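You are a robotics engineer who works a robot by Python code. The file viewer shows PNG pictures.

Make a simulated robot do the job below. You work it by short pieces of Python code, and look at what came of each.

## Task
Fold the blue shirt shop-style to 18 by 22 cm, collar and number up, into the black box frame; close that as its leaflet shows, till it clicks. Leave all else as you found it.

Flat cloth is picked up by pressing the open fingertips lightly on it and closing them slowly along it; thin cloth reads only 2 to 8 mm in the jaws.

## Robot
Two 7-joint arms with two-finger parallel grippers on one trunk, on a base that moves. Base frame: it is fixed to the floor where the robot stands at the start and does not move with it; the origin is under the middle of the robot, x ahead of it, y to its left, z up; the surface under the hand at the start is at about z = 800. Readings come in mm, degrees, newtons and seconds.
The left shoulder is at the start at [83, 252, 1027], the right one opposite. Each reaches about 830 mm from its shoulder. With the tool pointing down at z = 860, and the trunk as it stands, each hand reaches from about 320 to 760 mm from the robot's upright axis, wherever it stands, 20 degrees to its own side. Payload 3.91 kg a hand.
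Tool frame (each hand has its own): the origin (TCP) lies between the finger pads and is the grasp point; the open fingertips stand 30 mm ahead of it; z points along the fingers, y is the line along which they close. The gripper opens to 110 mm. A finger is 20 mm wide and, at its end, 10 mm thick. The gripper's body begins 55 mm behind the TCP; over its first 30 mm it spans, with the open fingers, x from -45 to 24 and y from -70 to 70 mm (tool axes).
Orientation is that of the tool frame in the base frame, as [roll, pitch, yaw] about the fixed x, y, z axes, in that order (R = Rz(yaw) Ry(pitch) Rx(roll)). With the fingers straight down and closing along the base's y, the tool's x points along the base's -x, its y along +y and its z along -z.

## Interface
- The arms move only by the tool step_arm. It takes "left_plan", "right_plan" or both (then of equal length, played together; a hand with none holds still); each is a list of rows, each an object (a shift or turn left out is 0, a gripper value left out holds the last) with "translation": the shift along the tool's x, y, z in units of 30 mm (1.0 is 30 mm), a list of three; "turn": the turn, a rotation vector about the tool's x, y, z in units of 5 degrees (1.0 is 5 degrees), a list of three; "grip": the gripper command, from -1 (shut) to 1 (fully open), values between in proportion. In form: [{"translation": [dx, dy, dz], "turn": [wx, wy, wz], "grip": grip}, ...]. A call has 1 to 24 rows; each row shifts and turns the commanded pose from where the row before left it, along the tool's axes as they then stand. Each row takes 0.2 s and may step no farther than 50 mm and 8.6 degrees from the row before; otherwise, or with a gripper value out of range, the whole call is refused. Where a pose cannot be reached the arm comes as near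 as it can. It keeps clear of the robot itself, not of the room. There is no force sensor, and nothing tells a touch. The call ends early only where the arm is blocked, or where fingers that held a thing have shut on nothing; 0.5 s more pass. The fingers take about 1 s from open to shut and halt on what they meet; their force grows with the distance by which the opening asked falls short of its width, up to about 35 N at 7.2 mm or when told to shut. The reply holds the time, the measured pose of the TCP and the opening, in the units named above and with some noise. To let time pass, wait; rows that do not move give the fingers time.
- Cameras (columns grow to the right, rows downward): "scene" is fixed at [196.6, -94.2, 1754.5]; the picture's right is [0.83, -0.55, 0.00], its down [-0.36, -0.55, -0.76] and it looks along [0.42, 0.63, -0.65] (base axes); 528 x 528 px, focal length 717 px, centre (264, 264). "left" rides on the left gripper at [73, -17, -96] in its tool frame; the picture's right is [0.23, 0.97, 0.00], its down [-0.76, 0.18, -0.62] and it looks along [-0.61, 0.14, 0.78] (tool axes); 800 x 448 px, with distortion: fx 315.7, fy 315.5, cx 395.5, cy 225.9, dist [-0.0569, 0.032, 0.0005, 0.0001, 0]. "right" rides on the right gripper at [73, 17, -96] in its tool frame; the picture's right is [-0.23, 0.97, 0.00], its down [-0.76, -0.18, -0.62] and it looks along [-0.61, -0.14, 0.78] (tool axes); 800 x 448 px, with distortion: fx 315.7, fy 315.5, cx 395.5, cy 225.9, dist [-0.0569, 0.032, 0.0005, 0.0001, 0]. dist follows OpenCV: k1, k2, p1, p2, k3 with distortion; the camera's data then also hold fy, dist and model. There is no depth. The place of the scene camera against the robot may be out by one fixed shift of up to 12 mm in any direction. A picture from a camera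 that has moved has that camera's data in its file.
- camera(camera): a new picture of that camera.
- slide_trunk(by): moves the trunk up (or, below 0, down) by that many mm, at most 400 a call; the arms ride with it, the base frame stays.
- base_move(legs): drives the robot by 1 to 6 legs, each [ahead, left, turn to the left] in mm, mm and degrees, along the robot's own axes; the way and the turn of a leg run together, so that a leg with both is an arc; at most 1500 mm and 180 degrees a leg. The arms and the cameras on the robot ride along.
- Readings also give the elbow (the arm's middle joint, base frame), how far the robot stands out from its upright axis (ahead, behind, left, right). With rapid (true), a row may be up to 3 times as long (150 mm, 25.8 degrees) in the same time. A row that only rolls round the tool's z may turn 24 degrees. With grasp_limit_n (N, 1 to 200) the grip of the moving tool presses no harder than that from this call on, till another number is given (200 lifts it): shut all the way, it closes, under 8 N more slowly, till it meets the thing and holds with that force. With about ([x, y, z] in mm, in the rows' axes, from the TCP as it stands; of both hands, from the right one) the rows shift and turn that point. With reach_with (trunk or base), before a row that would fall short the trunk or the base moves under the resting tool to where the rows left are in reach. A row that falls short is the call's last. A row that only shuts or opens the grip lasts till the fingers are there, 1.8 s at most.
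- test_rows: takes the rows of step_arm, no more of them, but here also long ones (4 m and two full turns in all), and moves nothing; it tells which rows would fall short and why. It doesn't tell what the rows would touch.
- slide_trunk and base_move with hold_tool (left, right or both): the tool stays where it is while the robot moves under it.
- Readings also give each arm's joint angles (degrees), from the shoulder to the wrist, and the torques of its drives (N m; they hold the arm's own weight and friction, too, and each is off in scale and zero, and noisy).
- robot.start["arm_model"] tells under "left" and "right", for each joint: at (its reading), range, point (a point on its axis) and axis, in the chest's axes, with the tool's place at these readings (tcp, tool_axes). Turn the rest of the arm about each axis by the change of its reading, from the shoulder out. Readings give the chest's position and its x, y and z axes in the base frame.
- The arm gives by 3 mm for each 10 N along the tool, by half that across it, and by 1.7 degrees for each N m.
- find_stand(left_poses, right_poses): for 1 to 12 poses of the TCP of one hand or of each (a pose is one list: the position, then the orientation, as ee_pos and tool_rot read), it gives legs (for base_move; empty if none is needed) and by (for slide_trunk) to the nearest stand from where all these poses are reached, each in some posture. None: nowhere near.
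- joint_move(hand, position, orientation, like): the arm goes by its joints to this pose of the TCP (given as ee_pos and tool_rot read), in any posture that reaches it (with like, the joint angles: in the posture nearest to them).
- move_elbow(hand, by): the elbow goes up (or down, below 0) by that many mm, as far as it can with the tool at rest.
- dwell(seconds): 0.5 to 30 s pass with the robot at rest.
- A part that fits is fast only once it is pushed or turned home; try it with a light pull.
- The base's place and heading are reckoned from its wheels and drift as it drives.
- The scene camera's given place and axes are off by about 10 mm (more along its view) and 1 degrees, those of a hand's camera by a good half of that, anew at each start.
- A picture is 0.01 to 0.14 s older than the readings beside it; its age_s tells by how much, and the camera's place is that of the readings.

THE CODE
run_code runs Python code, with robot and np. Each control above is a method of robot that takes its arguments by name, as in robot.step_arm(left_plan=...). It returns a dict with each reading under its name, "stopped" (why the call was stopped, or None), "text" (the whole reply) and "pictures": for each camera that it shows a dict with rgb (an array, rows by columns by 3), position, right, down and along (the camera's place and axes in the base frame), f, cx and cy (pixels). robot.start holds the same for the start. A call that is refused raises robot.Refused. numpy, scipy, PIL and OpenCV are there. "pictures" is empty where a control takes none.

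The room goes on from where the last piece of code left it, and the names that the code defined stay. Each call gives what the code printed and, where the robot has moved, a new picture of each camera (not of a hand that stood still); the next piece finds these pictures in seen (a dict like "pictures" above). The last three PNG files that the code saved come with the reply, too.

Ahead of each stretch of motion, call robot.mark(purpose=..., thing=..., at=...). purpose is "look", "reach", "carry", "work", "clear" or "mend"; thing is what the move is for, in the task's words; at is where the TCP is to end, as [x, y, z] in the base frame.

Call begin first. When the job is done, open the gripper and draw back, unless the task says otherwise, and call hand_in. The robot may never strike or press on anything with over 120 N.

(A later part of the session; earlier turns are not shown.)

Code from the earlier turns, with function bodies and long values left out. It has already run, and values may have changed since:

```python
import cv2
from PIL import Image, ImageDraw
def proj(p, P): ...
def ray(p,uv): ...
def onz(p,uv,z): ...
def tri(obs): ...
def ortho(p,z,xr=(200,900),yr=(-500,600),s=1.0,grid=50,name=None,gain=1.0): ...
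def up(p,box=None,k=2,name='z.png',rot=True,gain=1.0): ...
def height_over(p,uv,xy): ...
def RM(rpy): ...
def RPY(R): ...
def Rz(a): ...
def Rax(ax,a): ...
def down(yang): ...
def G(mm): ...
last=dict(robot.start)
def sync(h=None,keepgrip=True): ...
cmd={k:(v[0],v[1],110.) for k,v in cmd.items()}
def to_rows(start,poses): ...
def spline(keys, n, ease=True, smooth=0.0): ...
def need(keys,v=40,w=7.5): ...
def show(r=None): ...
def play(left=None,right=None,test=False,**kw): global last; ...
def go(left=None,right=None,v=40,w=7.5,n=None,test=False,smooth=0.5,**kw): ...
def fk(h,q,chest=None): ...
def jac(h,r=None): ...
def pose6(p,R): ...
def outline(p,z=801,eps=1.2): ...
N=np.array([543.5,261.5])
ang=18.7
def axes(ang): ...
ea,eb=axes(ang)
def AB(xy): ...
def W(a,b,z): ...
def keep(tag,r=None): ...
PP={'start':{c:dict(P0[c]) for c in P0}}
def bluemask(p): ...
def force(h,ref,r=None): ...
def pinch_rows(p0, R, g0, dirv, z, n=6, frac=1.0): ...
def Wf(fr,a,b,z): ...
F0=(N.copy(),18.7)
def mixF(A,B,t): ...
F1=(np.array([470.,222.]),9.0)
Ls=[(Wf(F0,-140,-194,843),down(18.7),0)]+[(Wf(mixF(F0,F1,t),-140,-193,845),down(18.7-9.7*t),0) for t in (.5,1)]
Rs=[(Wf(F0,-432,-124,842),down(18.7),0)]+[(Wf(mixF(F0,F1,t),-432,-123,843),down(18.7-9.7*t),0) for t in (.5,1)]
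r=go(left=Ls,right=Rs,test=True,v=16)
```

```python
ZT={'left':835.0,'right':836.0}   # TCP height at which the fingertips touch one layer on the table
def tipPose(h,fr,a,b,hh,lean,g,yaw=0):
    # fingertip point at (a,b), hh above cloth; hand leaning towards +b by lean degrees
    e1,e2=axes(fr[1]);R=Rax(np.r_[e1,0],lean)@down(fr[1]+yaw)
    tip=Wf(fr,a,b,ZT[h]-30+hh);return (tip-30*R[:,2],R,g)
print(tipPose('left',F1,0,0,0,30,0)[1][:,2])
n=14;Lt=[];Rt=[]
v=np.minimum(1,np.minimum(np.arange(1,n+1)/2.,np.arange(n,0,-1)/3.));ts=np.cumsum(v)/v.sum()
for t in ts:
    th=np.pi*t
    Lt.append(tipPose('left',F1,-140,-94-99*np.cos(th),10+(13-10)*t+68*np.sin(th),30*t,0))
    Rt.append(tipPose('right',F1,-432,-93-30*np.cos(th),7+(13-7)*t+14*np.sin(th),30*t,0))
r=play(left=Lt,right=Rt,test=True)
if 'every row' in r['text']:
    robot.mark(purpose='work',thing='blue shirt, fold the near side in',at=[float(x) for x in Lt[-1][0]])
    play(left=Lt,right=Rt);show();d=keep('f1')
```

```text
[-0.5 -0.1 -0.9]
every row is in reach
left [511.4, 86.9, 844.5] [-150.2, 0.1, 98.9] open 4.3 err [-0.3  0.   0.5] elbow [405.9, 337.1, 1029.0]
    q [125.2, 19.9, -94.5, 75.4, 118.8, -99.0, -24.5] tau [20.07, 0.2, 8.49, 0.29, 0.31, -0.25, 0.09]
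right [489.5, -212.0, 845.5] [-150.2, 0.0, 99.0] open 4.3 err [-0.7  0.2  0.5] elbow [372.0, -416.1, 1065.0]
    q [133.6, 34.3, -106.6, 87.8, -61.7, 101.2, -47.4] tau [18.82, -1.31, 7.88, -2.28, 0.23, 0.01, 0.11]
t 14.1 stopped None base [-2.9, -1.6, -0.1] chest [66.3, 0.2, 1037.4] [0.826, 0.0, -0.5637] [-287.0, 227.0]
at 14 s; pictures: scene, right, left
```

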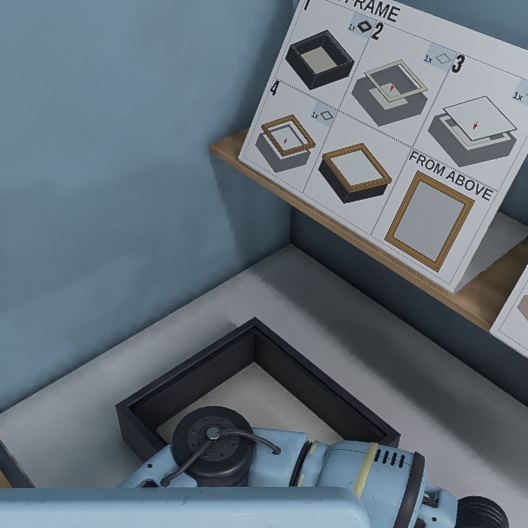

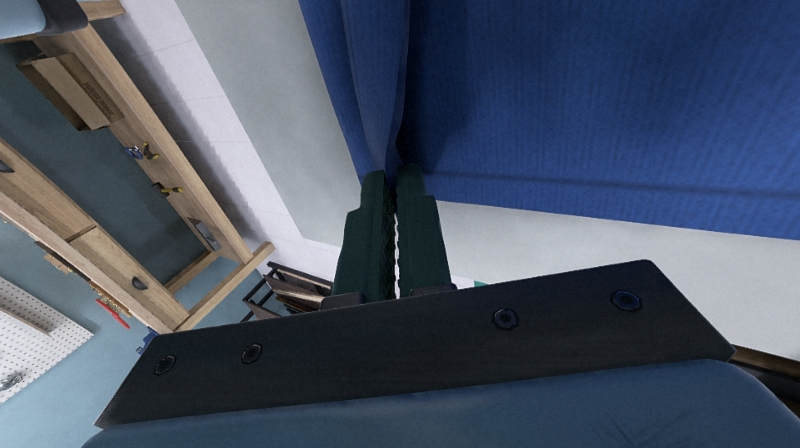

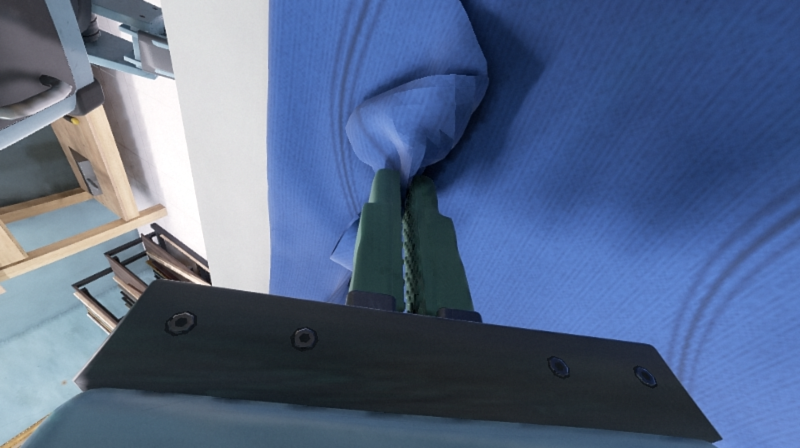

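```python
def ABf(fr,xy): e1,e2=axes(fr[1]);dd=np.asarray(xy)[...,:2]-fr[0];return np.stack([dd@e1,dd@e2],-1)
def orthoF(p,fr,z,ar=(-520,60),br=(-220,300),s=1.8,name=None,gain=1.0,grid=50):
    bs=np.arange(br[1],br[0],-1/s);as_=np.arange(ar[1],ar[0],-1/s)
    B,A=np.meshgrid(bs,as_,indexing='ij');e1,e2=axes(fr[1])
    XY=fr[0]+A[...,None]*e1+B[...,None]*e2
    uv=proj(p,np.dstack([XY,np.full_like(A,z)])).astype(np.float32)
    im=cv2.remap(p['rgb'],uv[...,0],uv[...,1],cv2.INTER_CUBIC)
    if gain!=1: im=np.clip(255*(im/255.)**(1/gain),0,255).astype(np.uint8)
    I=Image.fromarray(im);D=ImageDraw.Draw(I,'RGBA')
    if grid:
        for b in range(int(np.ceil(br[0]/grid))*grid,int(br[1])+1,grid):
            r=(br[1]-b)*s;D.line([(0,r),(I.width,r)],fill=(255,255,0,70));D.text((2,r),str(b),fill=(255,0,0,255))
        for a in range(int(np.ceil(ar[0]/grid))*grid,int(ar[1])+1,grid):
            c=(ar[1]-a)*s;D.line([(c,0),(c,I.height)],fill=(255,255,0,70));D.text((c+2,2),str(a),fill=(255,0,0,255))
    if name: I.save(name)
    return I
print(ABf(F1,onz(d['left'],[(269,5),(267,130),(271,275)],808)))
print(ABf(F1,onz(d['right'],[(299,3),(330,90),(358,172)],808)), ABf(F1,onz(d['right'],[(440,201),(600,219),(795,240)],804)))
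print('far side, before',ABf(F1,onz(PP['d1']['left'],[(700,393),(797,345)],804)))
orthoF(d['left'],F1,806,name='a.png');orthoF(d['right'],F1,806,name='b.png',gain=1.3)
```

```text
[[ -89.8  -84.7]
 [-153.7  -87.1]
 [-281.9  -86.1]]
[[-357.5  -95.1]
 [-391.8  -94.4]
 [-435.3  -94.4]] [[-451.1  -50.6]
 [-449.7   18.8]
 [-448.7   68.7]]
far side, before [[-308.9  158. ]
 [-216.3  151.8]]
at 14 s; pictures: a.png, b.png
```

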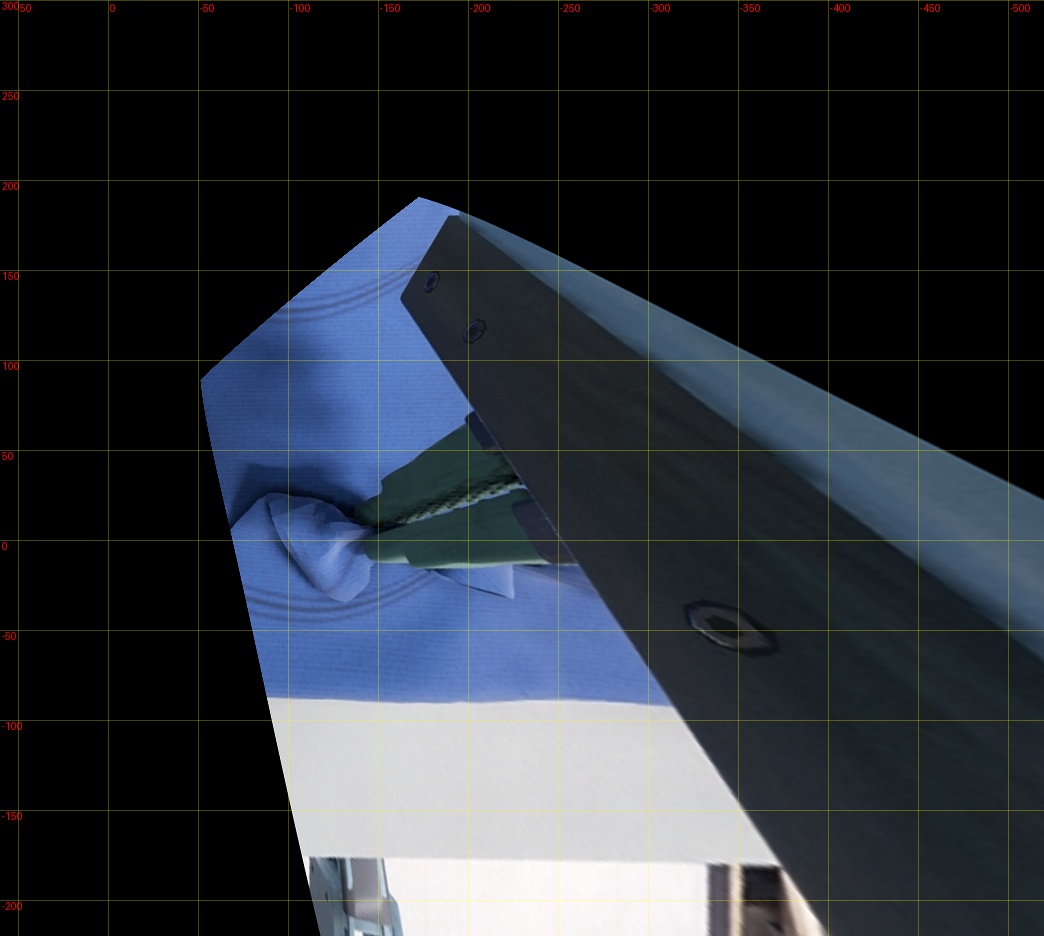

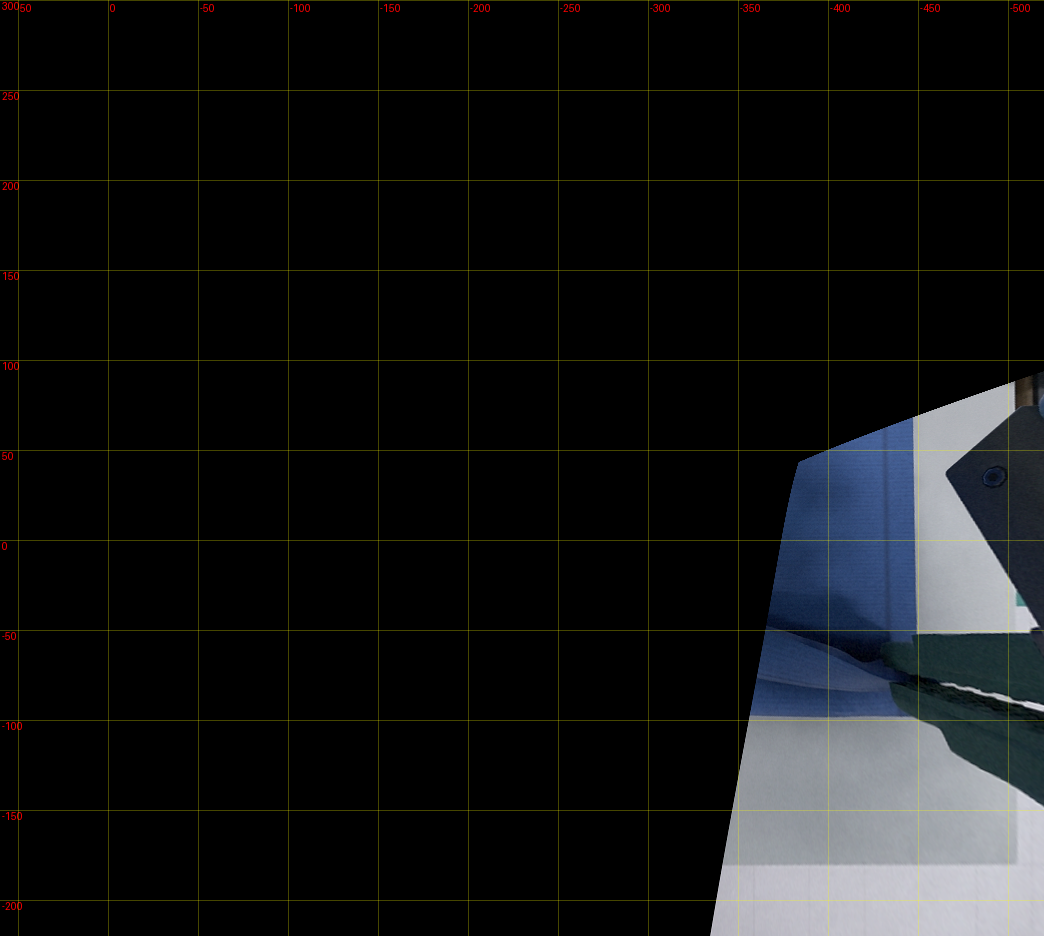

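```python
robot.mark(purpose='clear',thing='blue shirt, let go of the near flap',at=[float(x) for x in tipPose('left',F1,-140,30,22,30,36)[0]])
Lt=[tipPose('left',F1,-140,b,h,30,g) for b,h,g in [(5,13,0),(7,14,14),(12,17,26),(20,20,36),(28,21,36)]]
Rt=[tipPose('right',F1,-432,b,h,30,g) for b,h,g in [(-56,12,0),(-54,13,14),(-49,15,26),(-41,18,36),(-33,19,36)]]
play(left=Lt,right=Rt);show();d=keep('f2')
```

```text
left [533.4, 90.3, 852.5] [-150.2, 0.1, 98.9] open 36.5 err [-1.  -0.2  0.5] elbow [409.0, 324.1, 1030.9]
    q [125.5, 17.5, -93.8, 68.3, 118.4, -102.0, -28.3] tau [20.57, -0.1, 8.45, -0.57, 0.3, -0.27, 0.01]
right [519.3, -207.5, 851.4] [-150.0, -0.1, 99.0] open 36.2 err [-0.5 -0.   0.4] elbow [382.9, -394.0, 1062.9]
    q [132.8, 30.0, -105.8, 78.6, -62.0, 104.0, -51.6] tau [20.48, -1.53, 7.97, -2.45, 0.17, -0.04, 0.18]
t 15.5 stopped None base [-2.8, -1.6, -0.1] chest [66.3, 0.2, 1037.4] [0.826, 0.0, -0.5637] [-287.0, 227.0]
at 16 s; pictures: scene, right, left
```

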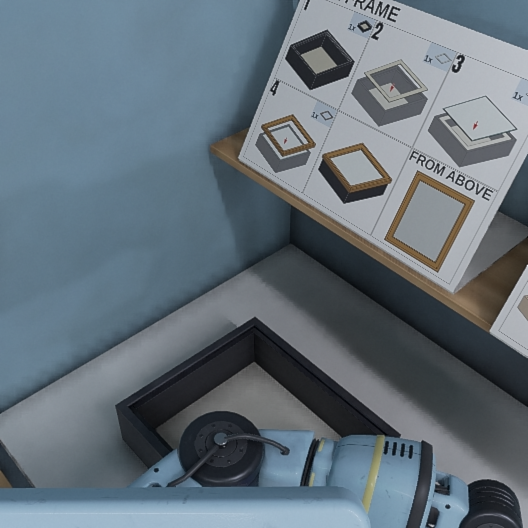

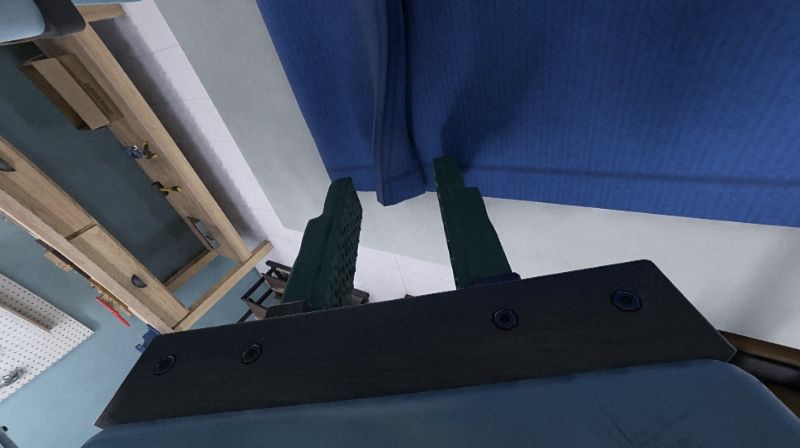

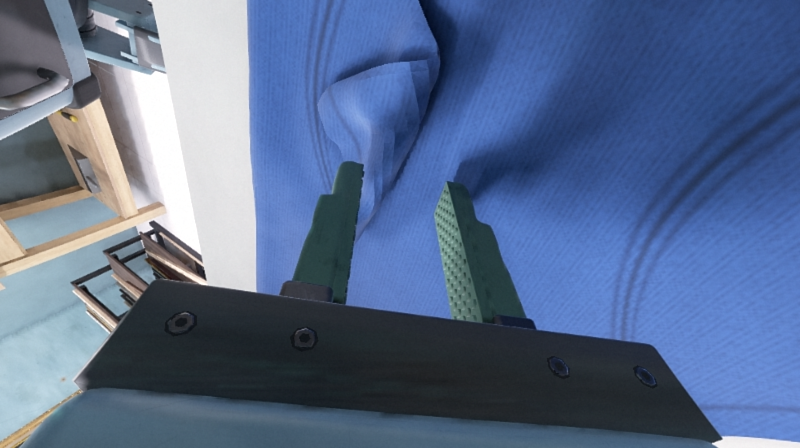

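```python
up(d['left'],(240,0,540,300),3.5,'a.png',rot=False,gain=1.2);up(d['right'],(240,0,540,300),3.5,'b.png',rot=False,gain=1.7)
for z in (808,815,822): print(z,ABf(F1,onz(d['left'],[(318,105),(425,60),(439,55),(358,237)],z)).ravel(),ABf(F1,onz(d['right'],[(378,200),(390,205),(427,190),(378,50),(408,50),(333,185)],z)).ravel())
```

```text
808 [-129.4  -34.7  -90.8   19.1  -87.2   24.6 -200.     5.5] [-458.   -62.  -460.4  -54.3 -446.8  -27.8 -379.9  -37.3 -381.6  -23.7 -450.9  -94.4]
815 [-126.2  -29.   -89.6   22.1  -86.2   27.2 -193.1    9.2] [-452.1  -55.7 -454.4  -48.4 -441.6  -23.5 -378.7  -32.5 -380.3  -19.7 -445.5  -86.1]
822 [-123.   -23.2  -88.4   25.   -85.2   29.9 -186.3   12.8] [-446.3  -49.3 -448.4  -42.5 -436.4  -19.2 -377.6  -27.6 -379.   -15.7 -440.1  -77.9]
at 16 s; pictures: a.png, b.png
```

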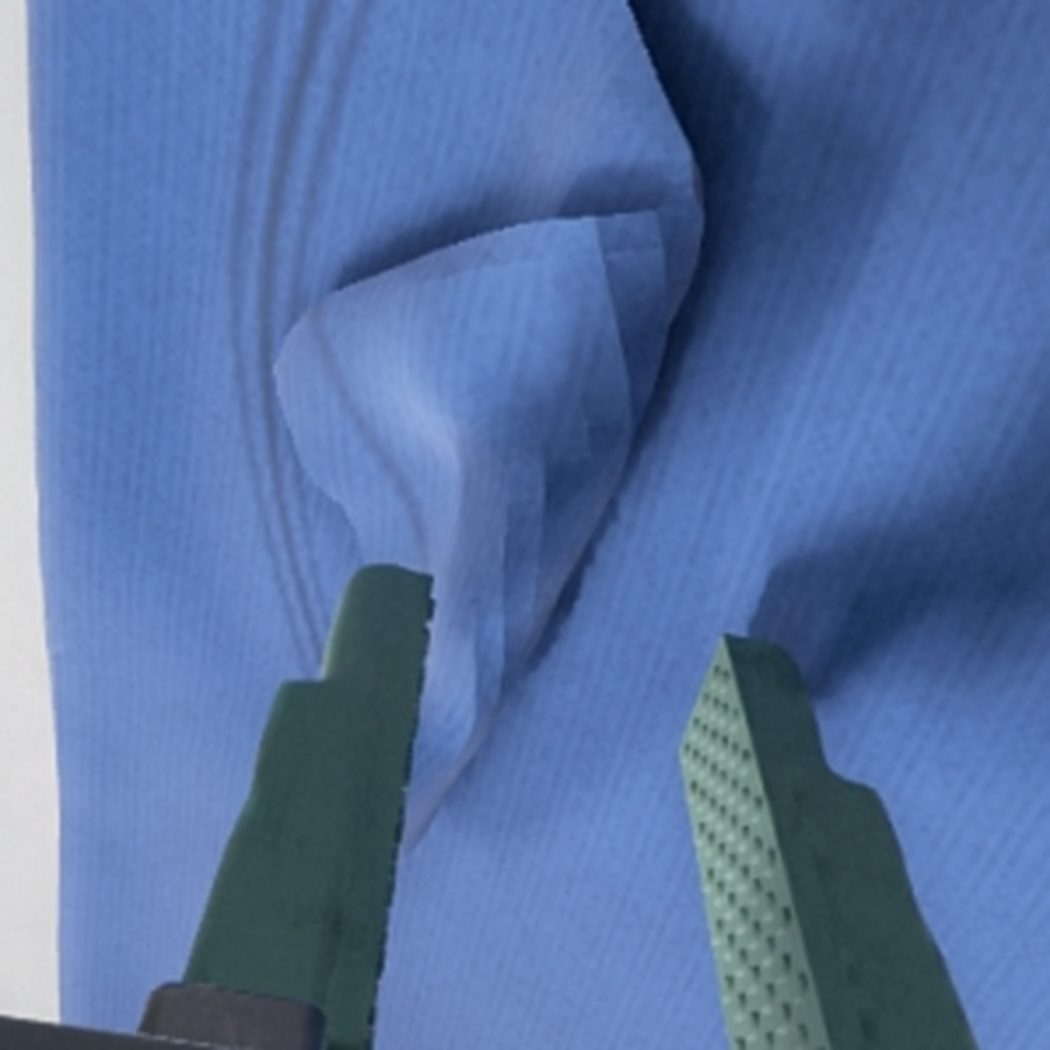

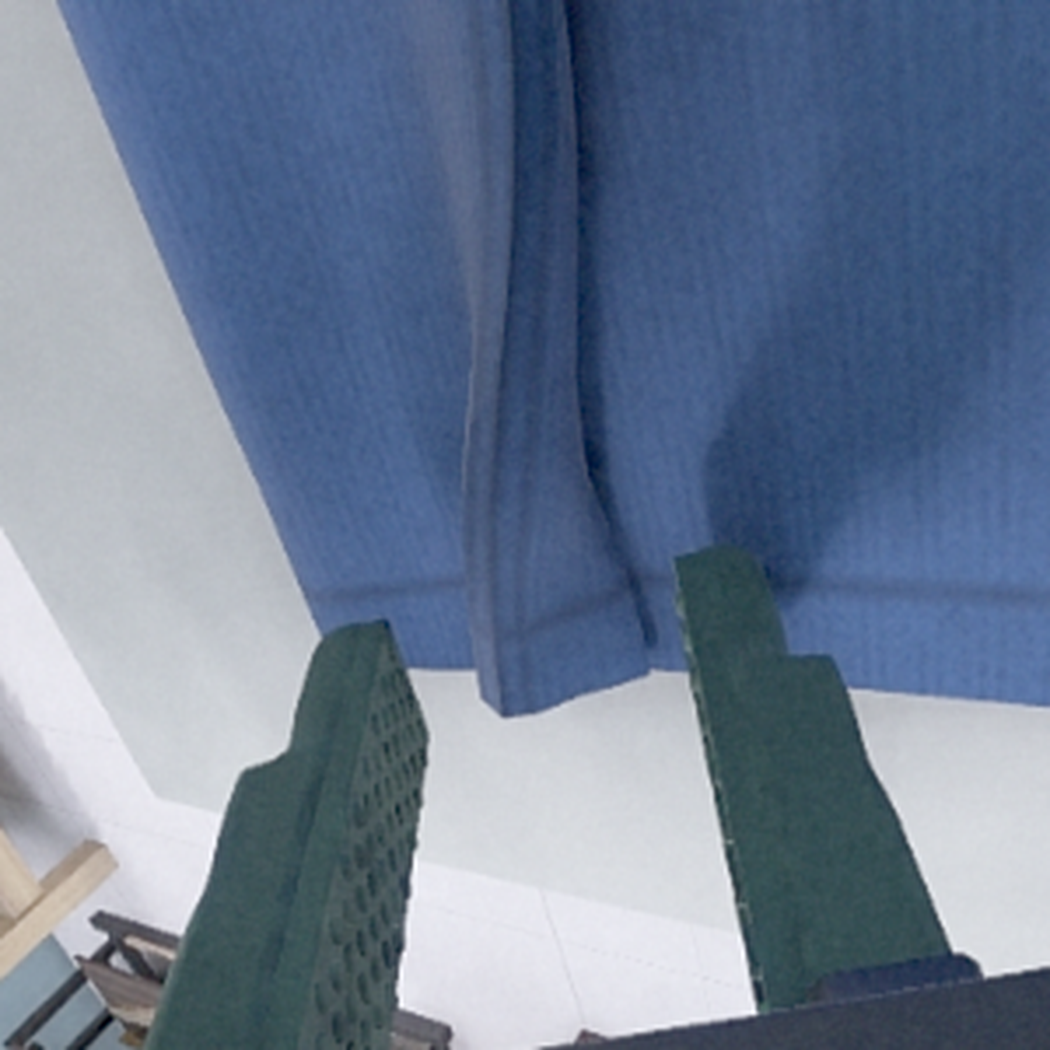

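```python
robot.mark(purpose='work',thing='blue shirt, smooth the near flap',at=[float(x) for x in tipPose('left',F1,-135,60,4,0,42)[0]])
Lt=[tipPose('left',F1,-135,b,h,l,42) for b,h,l in [(22,22,23),(14,21,15),(6,16,7),(3,8,1),(5,4,0),(16,3.5,0),(30,3.5,0),(45,3.5,0),(58,3.5,0)]]
Rt=[tipPose('right',F1,-432,b,h,l,42) for b,h,l in [(-37,19,23),(-42,17,15),(-46,13,7),(-48,8,1),(-47,5,0),(-40,4,0),(-30,4,0),(-20,4,0),(-12,4,0)]]
ref=last
play(left=Lt,right=Rt);show();d=keep('f3')
```

```text
left [547.8, 97.9, 839.4] [-179.7, 0.0, 99.0] open 42.4 err [-0.6  0.2  0.9] elbow [396.2, 364.0, 1059.0]
    q [131.1, 24.7, -99.0, 91.2, 96.4, -83.9, -15.4] tau [18.67, 0.55, 8.55, -0.36, -0.28, 0.01, 0.08]
right [525.8, -206.0, 840.5] [-179.8, 0.1, 98.9] open 42.1 err [0.1 0.6 0.5] elbow [345.8, -452.0, 1078.0]
    q [137.1, 41.6, -106.3, 103.0, -82.3, 80.6, -39.6] tau [17.31, -1.98, 8.76, -1.91, -0.17, -0.36, 0.18]
t 18.0 stopped None base [-2.8, -1.6, -0.1] chest [66.2, 0.2, 1038.0] [0.8262, 0.0, -0.5633] [-287.0, 227.0]
at 18 s; pictures: scene, right, left
```

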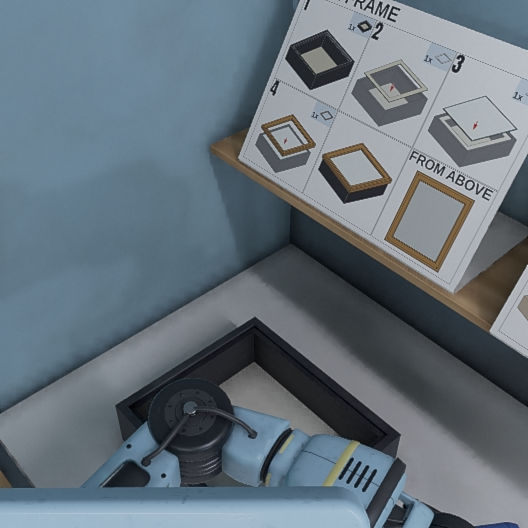

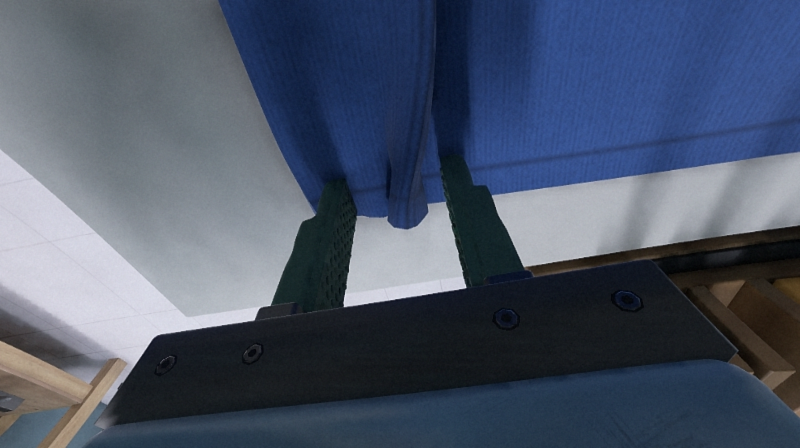

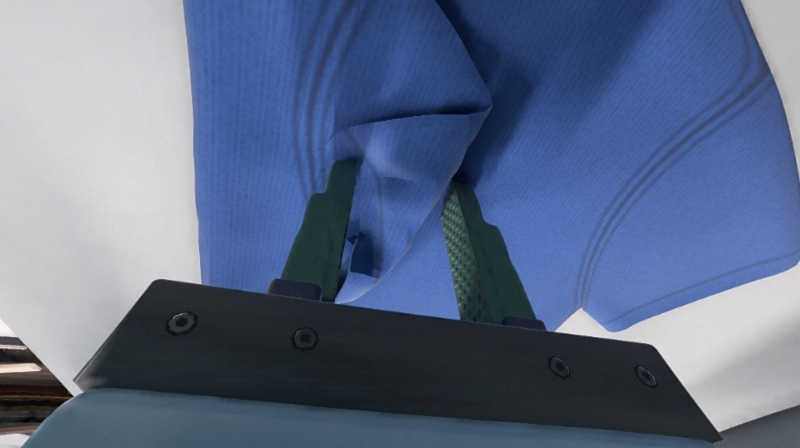

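```python
orthoF(d['left'],F1,806,name='a.png');orthoF(d['right'],F1,806,name='b.png',gain=1.3)
up(d['left'],(240,0,540,320),3.2,'c.png',rot=False,gain=1.2)
```

```text
at 18 s; pictures: a.png, b.png, c.png
```

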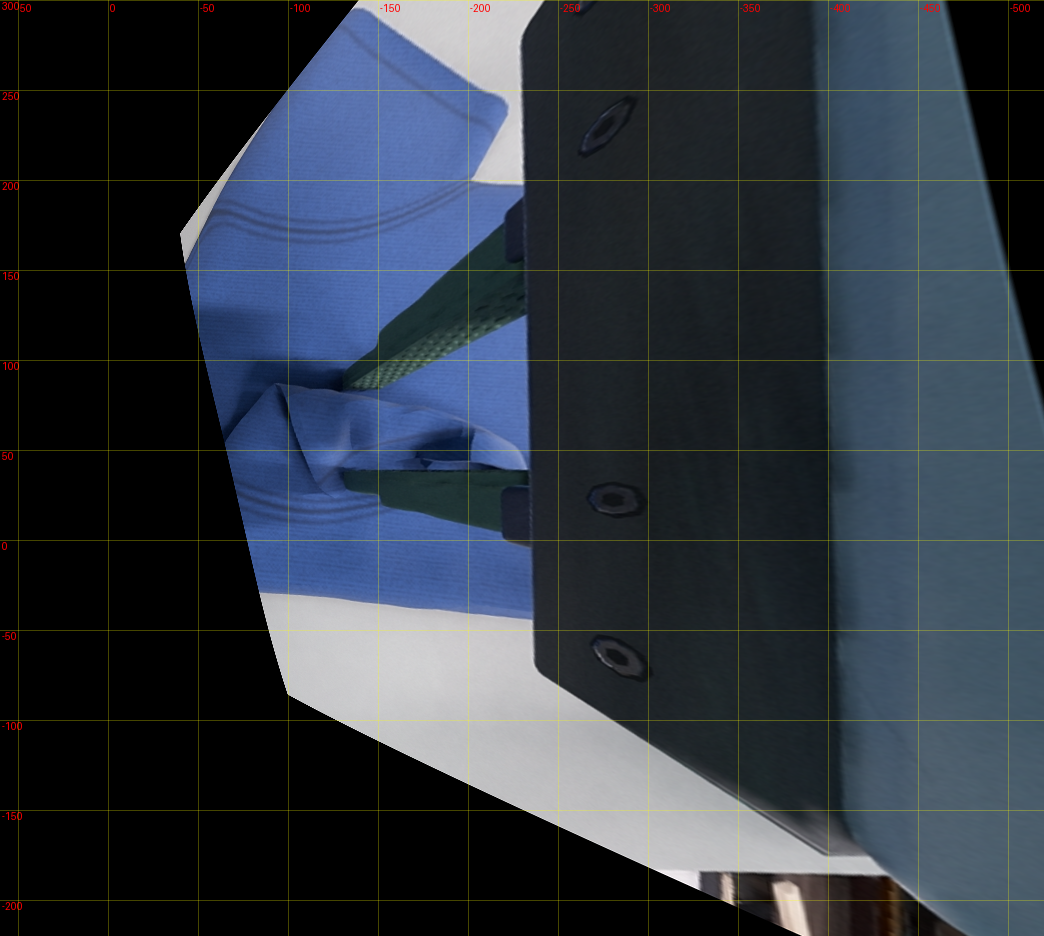

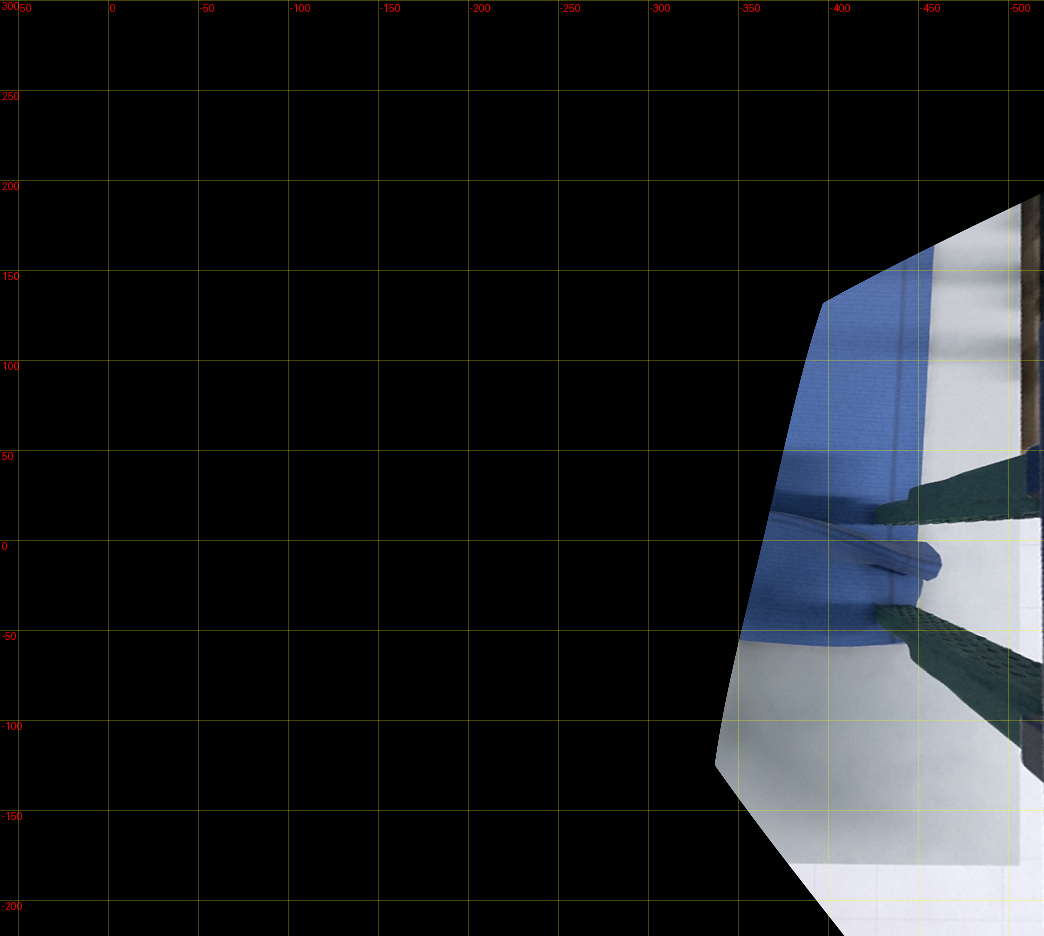

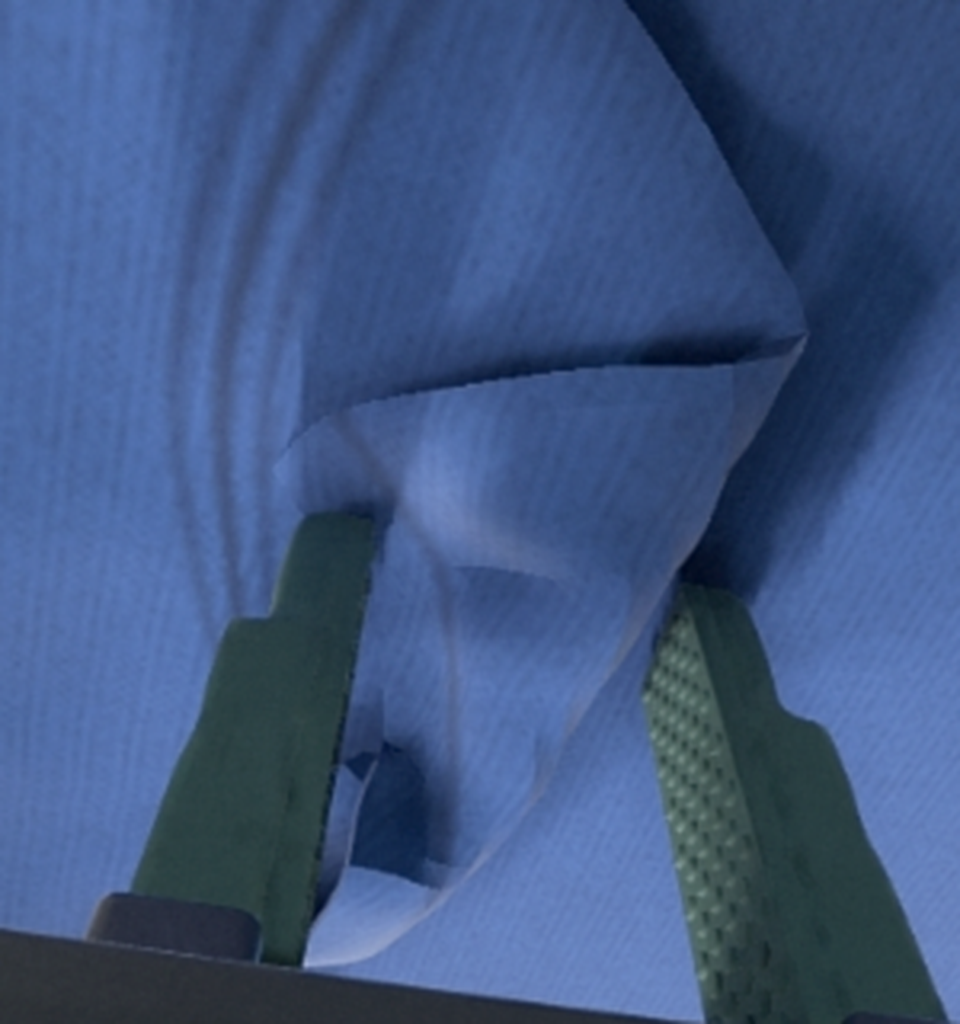

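```python
robot.mark(purpose='mend',thing='blue shirt, slide it back into reach',at=[float(x) for x in tipPose('left',F1,-135,-12,3,0,42)[0]])
go(left=[tipPose('left',F1,-135,-12,2.5,0,42)],right=[tipPose('right',F1,-432,-57,3,0,42)],v=16)
show();d=keep('f4')
orthoF(d['left'],F1,806,name='a.png');orthoF(d['right'],F1,806,name='b.png',gain=1.3)
```

```text
left [479.2, 86.9, 838.3] [-179.9, -0.1, 99.0] open 42.4 err [-0.1  0.1  0.8] elbow [388.9, 378.9, 1065.0]
    q [132.1, 27.5, -99.3, 106.8, 95.2, -82.7, -2.6] tau [15.81, 0.01, 8.26, -0.55, 0.18, -0.07, 0.02]
right [480.7, -213.6, 839.2] [179.9, 0.2, 98.9] open 42.1 err [-0.6 -0.   0.2] elbow [325.9, -476.0, 1077.0]
    q [137.8, 46.9, -106.5, 113.9, -84.3, 80.6, -33.8] tau [15.05, -2.53, 8.16, -2.29, 0.02, -0.3, 0.15]
t 19.9 stopped None base [-2.8, -1.6, -0.1] chest [66.0, -0.1, 1038.5] [0.8267, 0.0, -0.5626] [-287.0, 227.0]
at 20 s; pictures: scene, right, left, a.png, b.png
```

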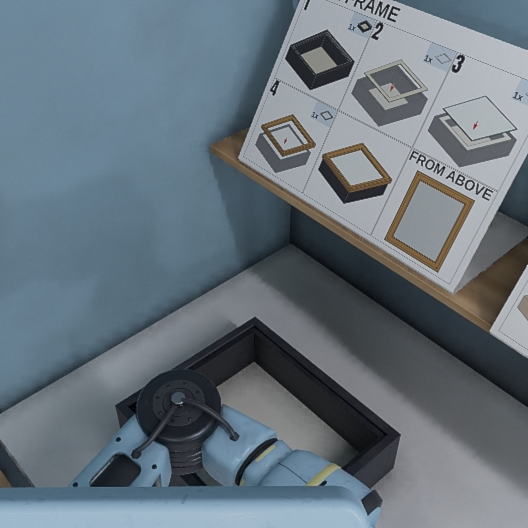

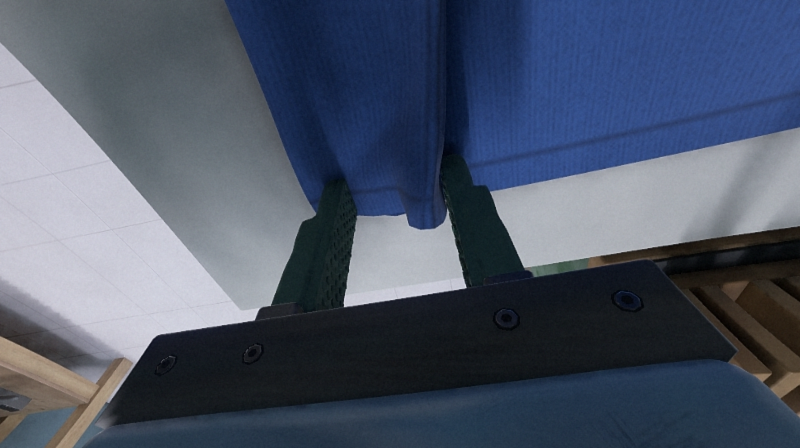

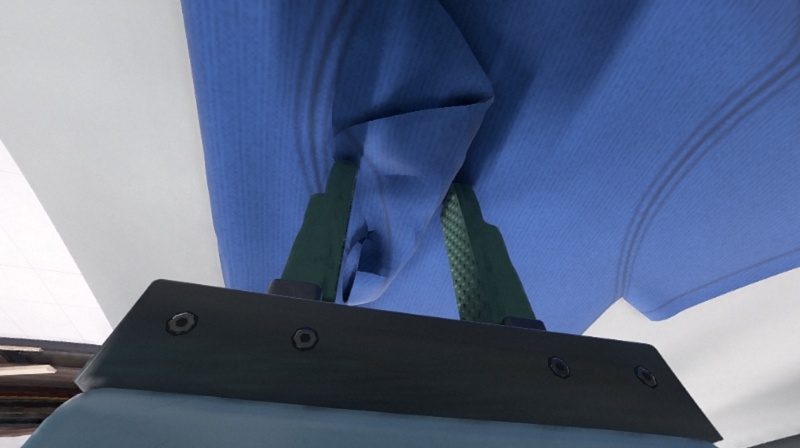

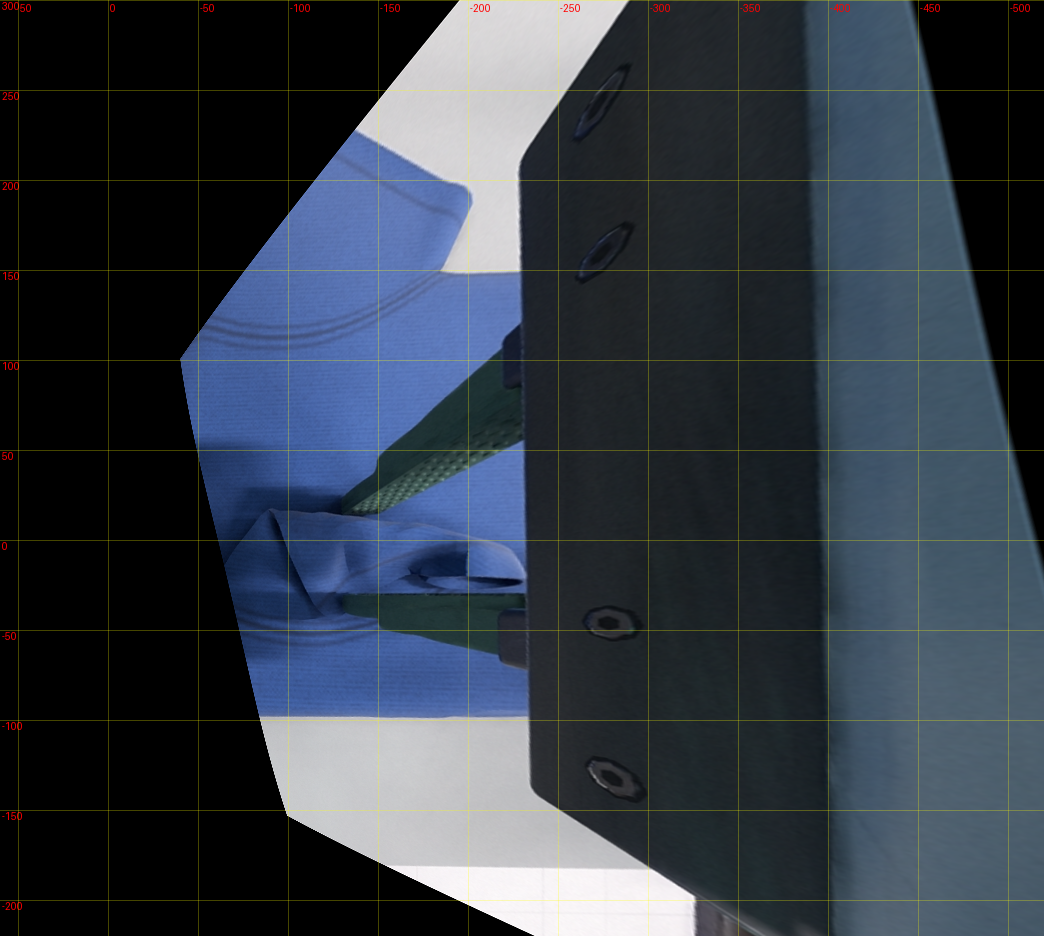

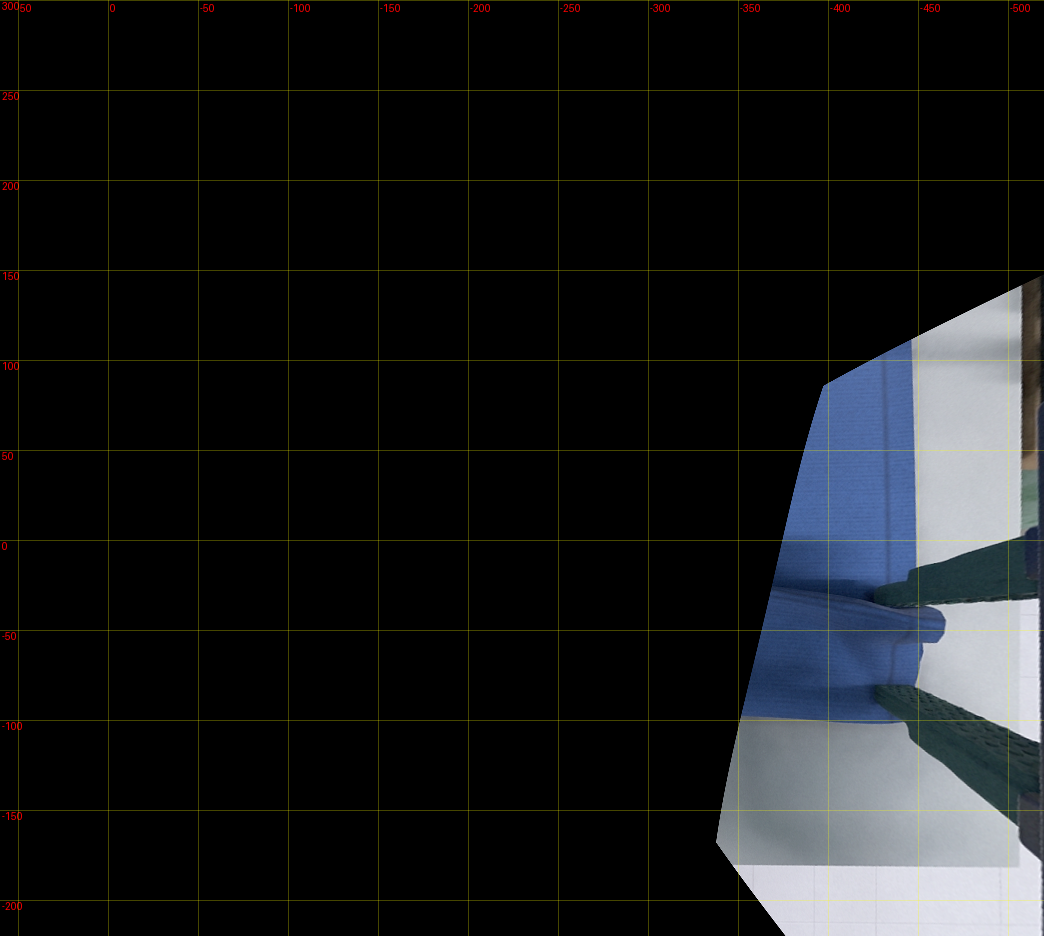

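```python
robot.mark(purpose='reach',thing='blue shirt, far sleeve and hem corner',at=[float(x) for x in tipPose('left',F1,-110,120,120,0,34)[0]])
go(left=[tipPose('left',F1,-135,-12,35,0,42),tipPose('left',F1,-105,110,130,0,36)],right=[tipPose('right',F1,-432,-57,35,0,42),tipPose('right',F1,-415,70,120,0,36)],v=30)
show();d=keep('h3')
orthoF(d['left'],F1,806,name='a.png');orthoF(d['right'],F1,806,name='b.png',gain=1.3)
```

```text
left [594.5, 135.8, 965.3] [-179.8, 0.2, 99.0] open 36.5 err [-0.6  0.3  0.3] elbow [386.0, 359.9, 1114.8]
    q [140.8, 24.0, -94.0, 76.3, 104.3, -96.2, -28.5] tau [19.54, -0.62, 8.51, -1.56, -0.1, -0.08, -0.01]
right [603.4, -177.1, 956.1] [180.0, -0.2, 98.9] open 36.2 err [-0.7 -0.2  0.1] elbow [375.0, -383.9, 1121.9]
    q [143.4, 28.3, -100.3, 76.7, -73.3, 92.7, -51.6] tau [20.45, -1.58, 7.92, -2.86, -0.1, -0.43, 0.16]
t 22.1 stopped None base [-2.9, -1.6, -0.1] chest [66.4, 0.1, 1037.8] [0.8262, 0.0, -0.5634] [-287.0, 227.0]
at 22 s; pictures: scene, right, left, a.png, b.png
```

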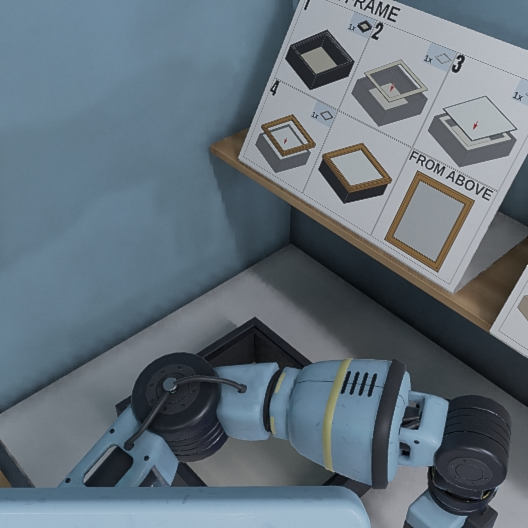

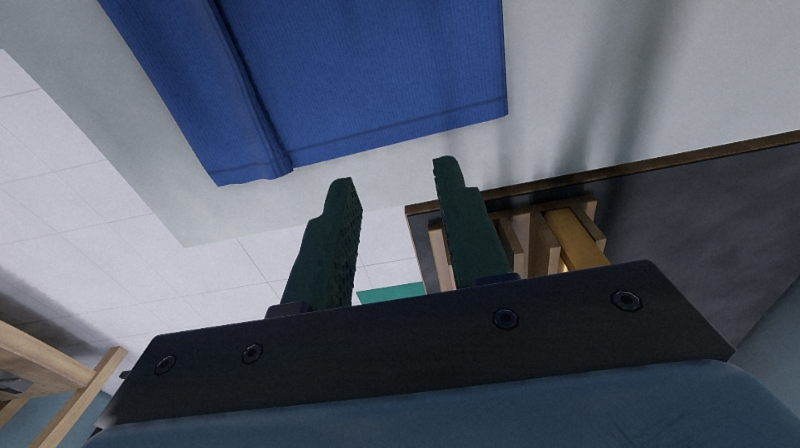

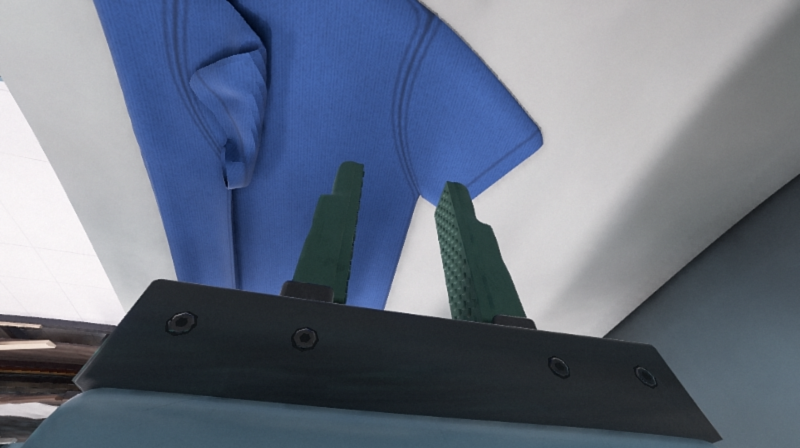

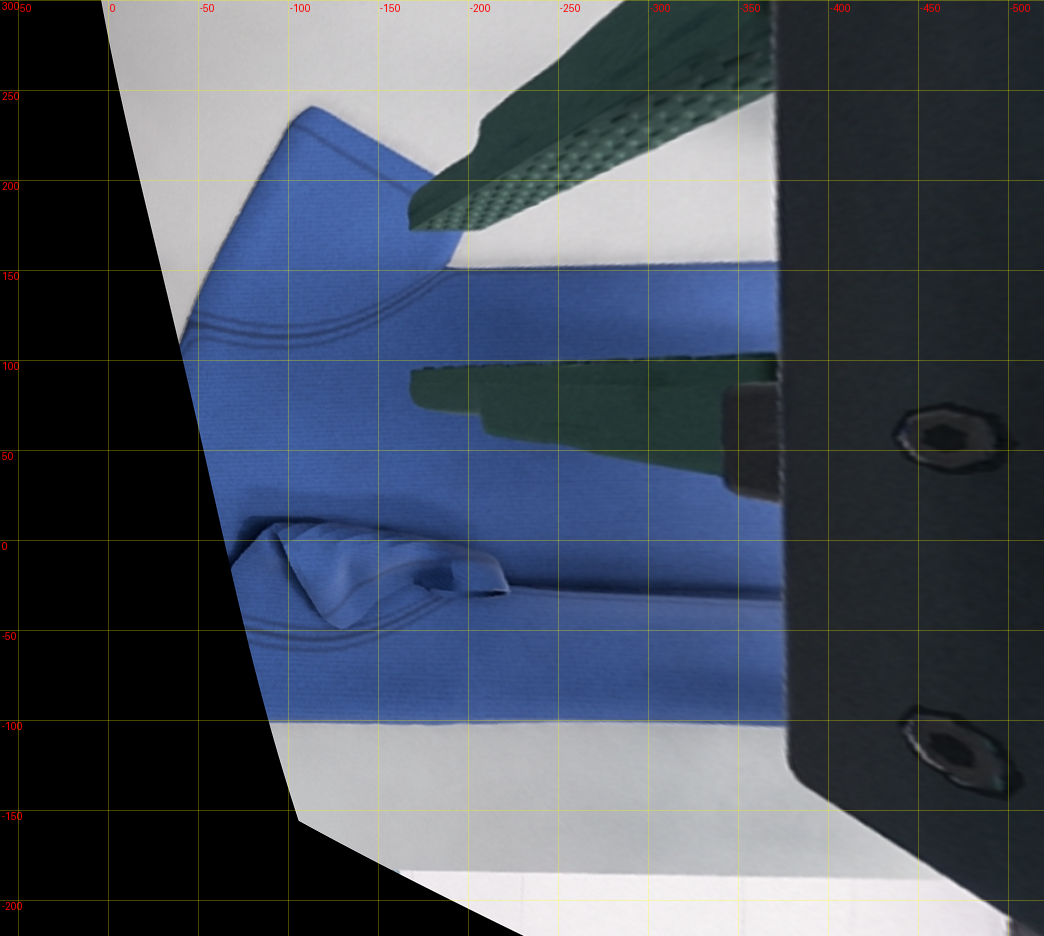

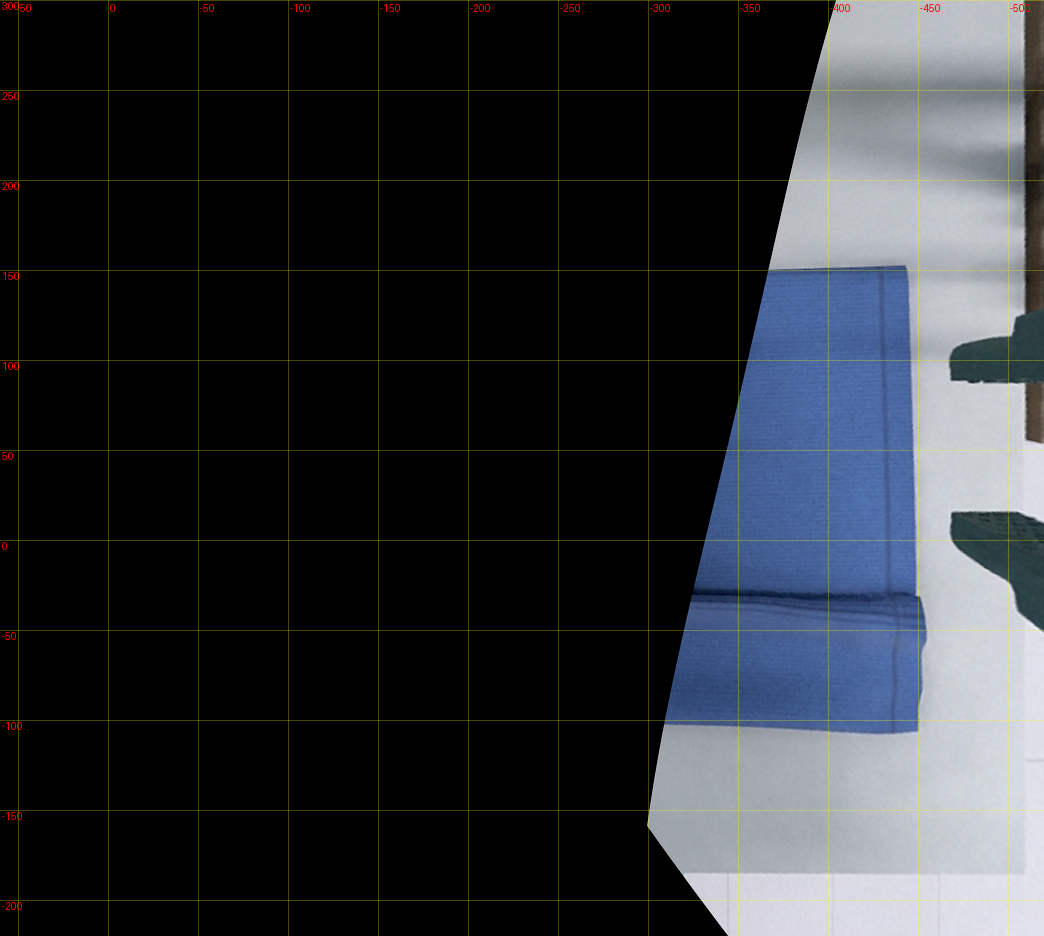

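```python
e1,e2=axes(9)
Lk=[tipPose('left',F1,-118,200,35,0,36),tipPose('left',F1,-118,208,8,0,36),tipPose('left',F1,-118,208,-3,0,36)]
Rk=[tipPose('right',F1,-425,124,35,0,36),tipPose('right',F1,-425,128,8,0,36),tipPose('right',F1,-425,128,-3,0,36)]
r=go(left=Lk,right=Rk,test=True,v=28)
if 'every row' in r['text']:
    robot.mark(purpose='reach',thing='blue shirt, far sleeve and hem corner',at=[float(x) for x in Lk[-1][0]])
    go(left=Lk,right=Rk,v=26);show();d=keep('h4')
```

```text
every row is in reach
left [693.3, 138.6, 836.0] [179.8, 0.3, 99.0] open 36.5 err [-0.6  0.6  4. ] elbow [416.0, 275.0, 1038.1]
    q [126.7, 9.0, -97.8, 40.9, 97.2, -86.7, -49.4] tau [18.6, -0.26, 5.04, -0.58, 0.01, 0.01, 0.08]
right [662.3, -178.0, 834.7] [180.0, -0.3, 98.8] open 36.2 err [-0.6 -0.3  1.7] elbow [402.9, -343.0, 1054.0]
    q [130.2, 20.8, -103.0, 59.8, -79.4, 83.3, -61.1] tau [21.11, -1.75, 6.62, -2.47, 0.05, -0.36, 0.08]
t 24.4 stopped None base [-2.9, -1.6, -0.1] chest [65.5, -0.1, 1038.8] [0.827, 0.0, -0.5622] [-287.0, 227.0]
at 24 s; pictures: scene, right, left
```

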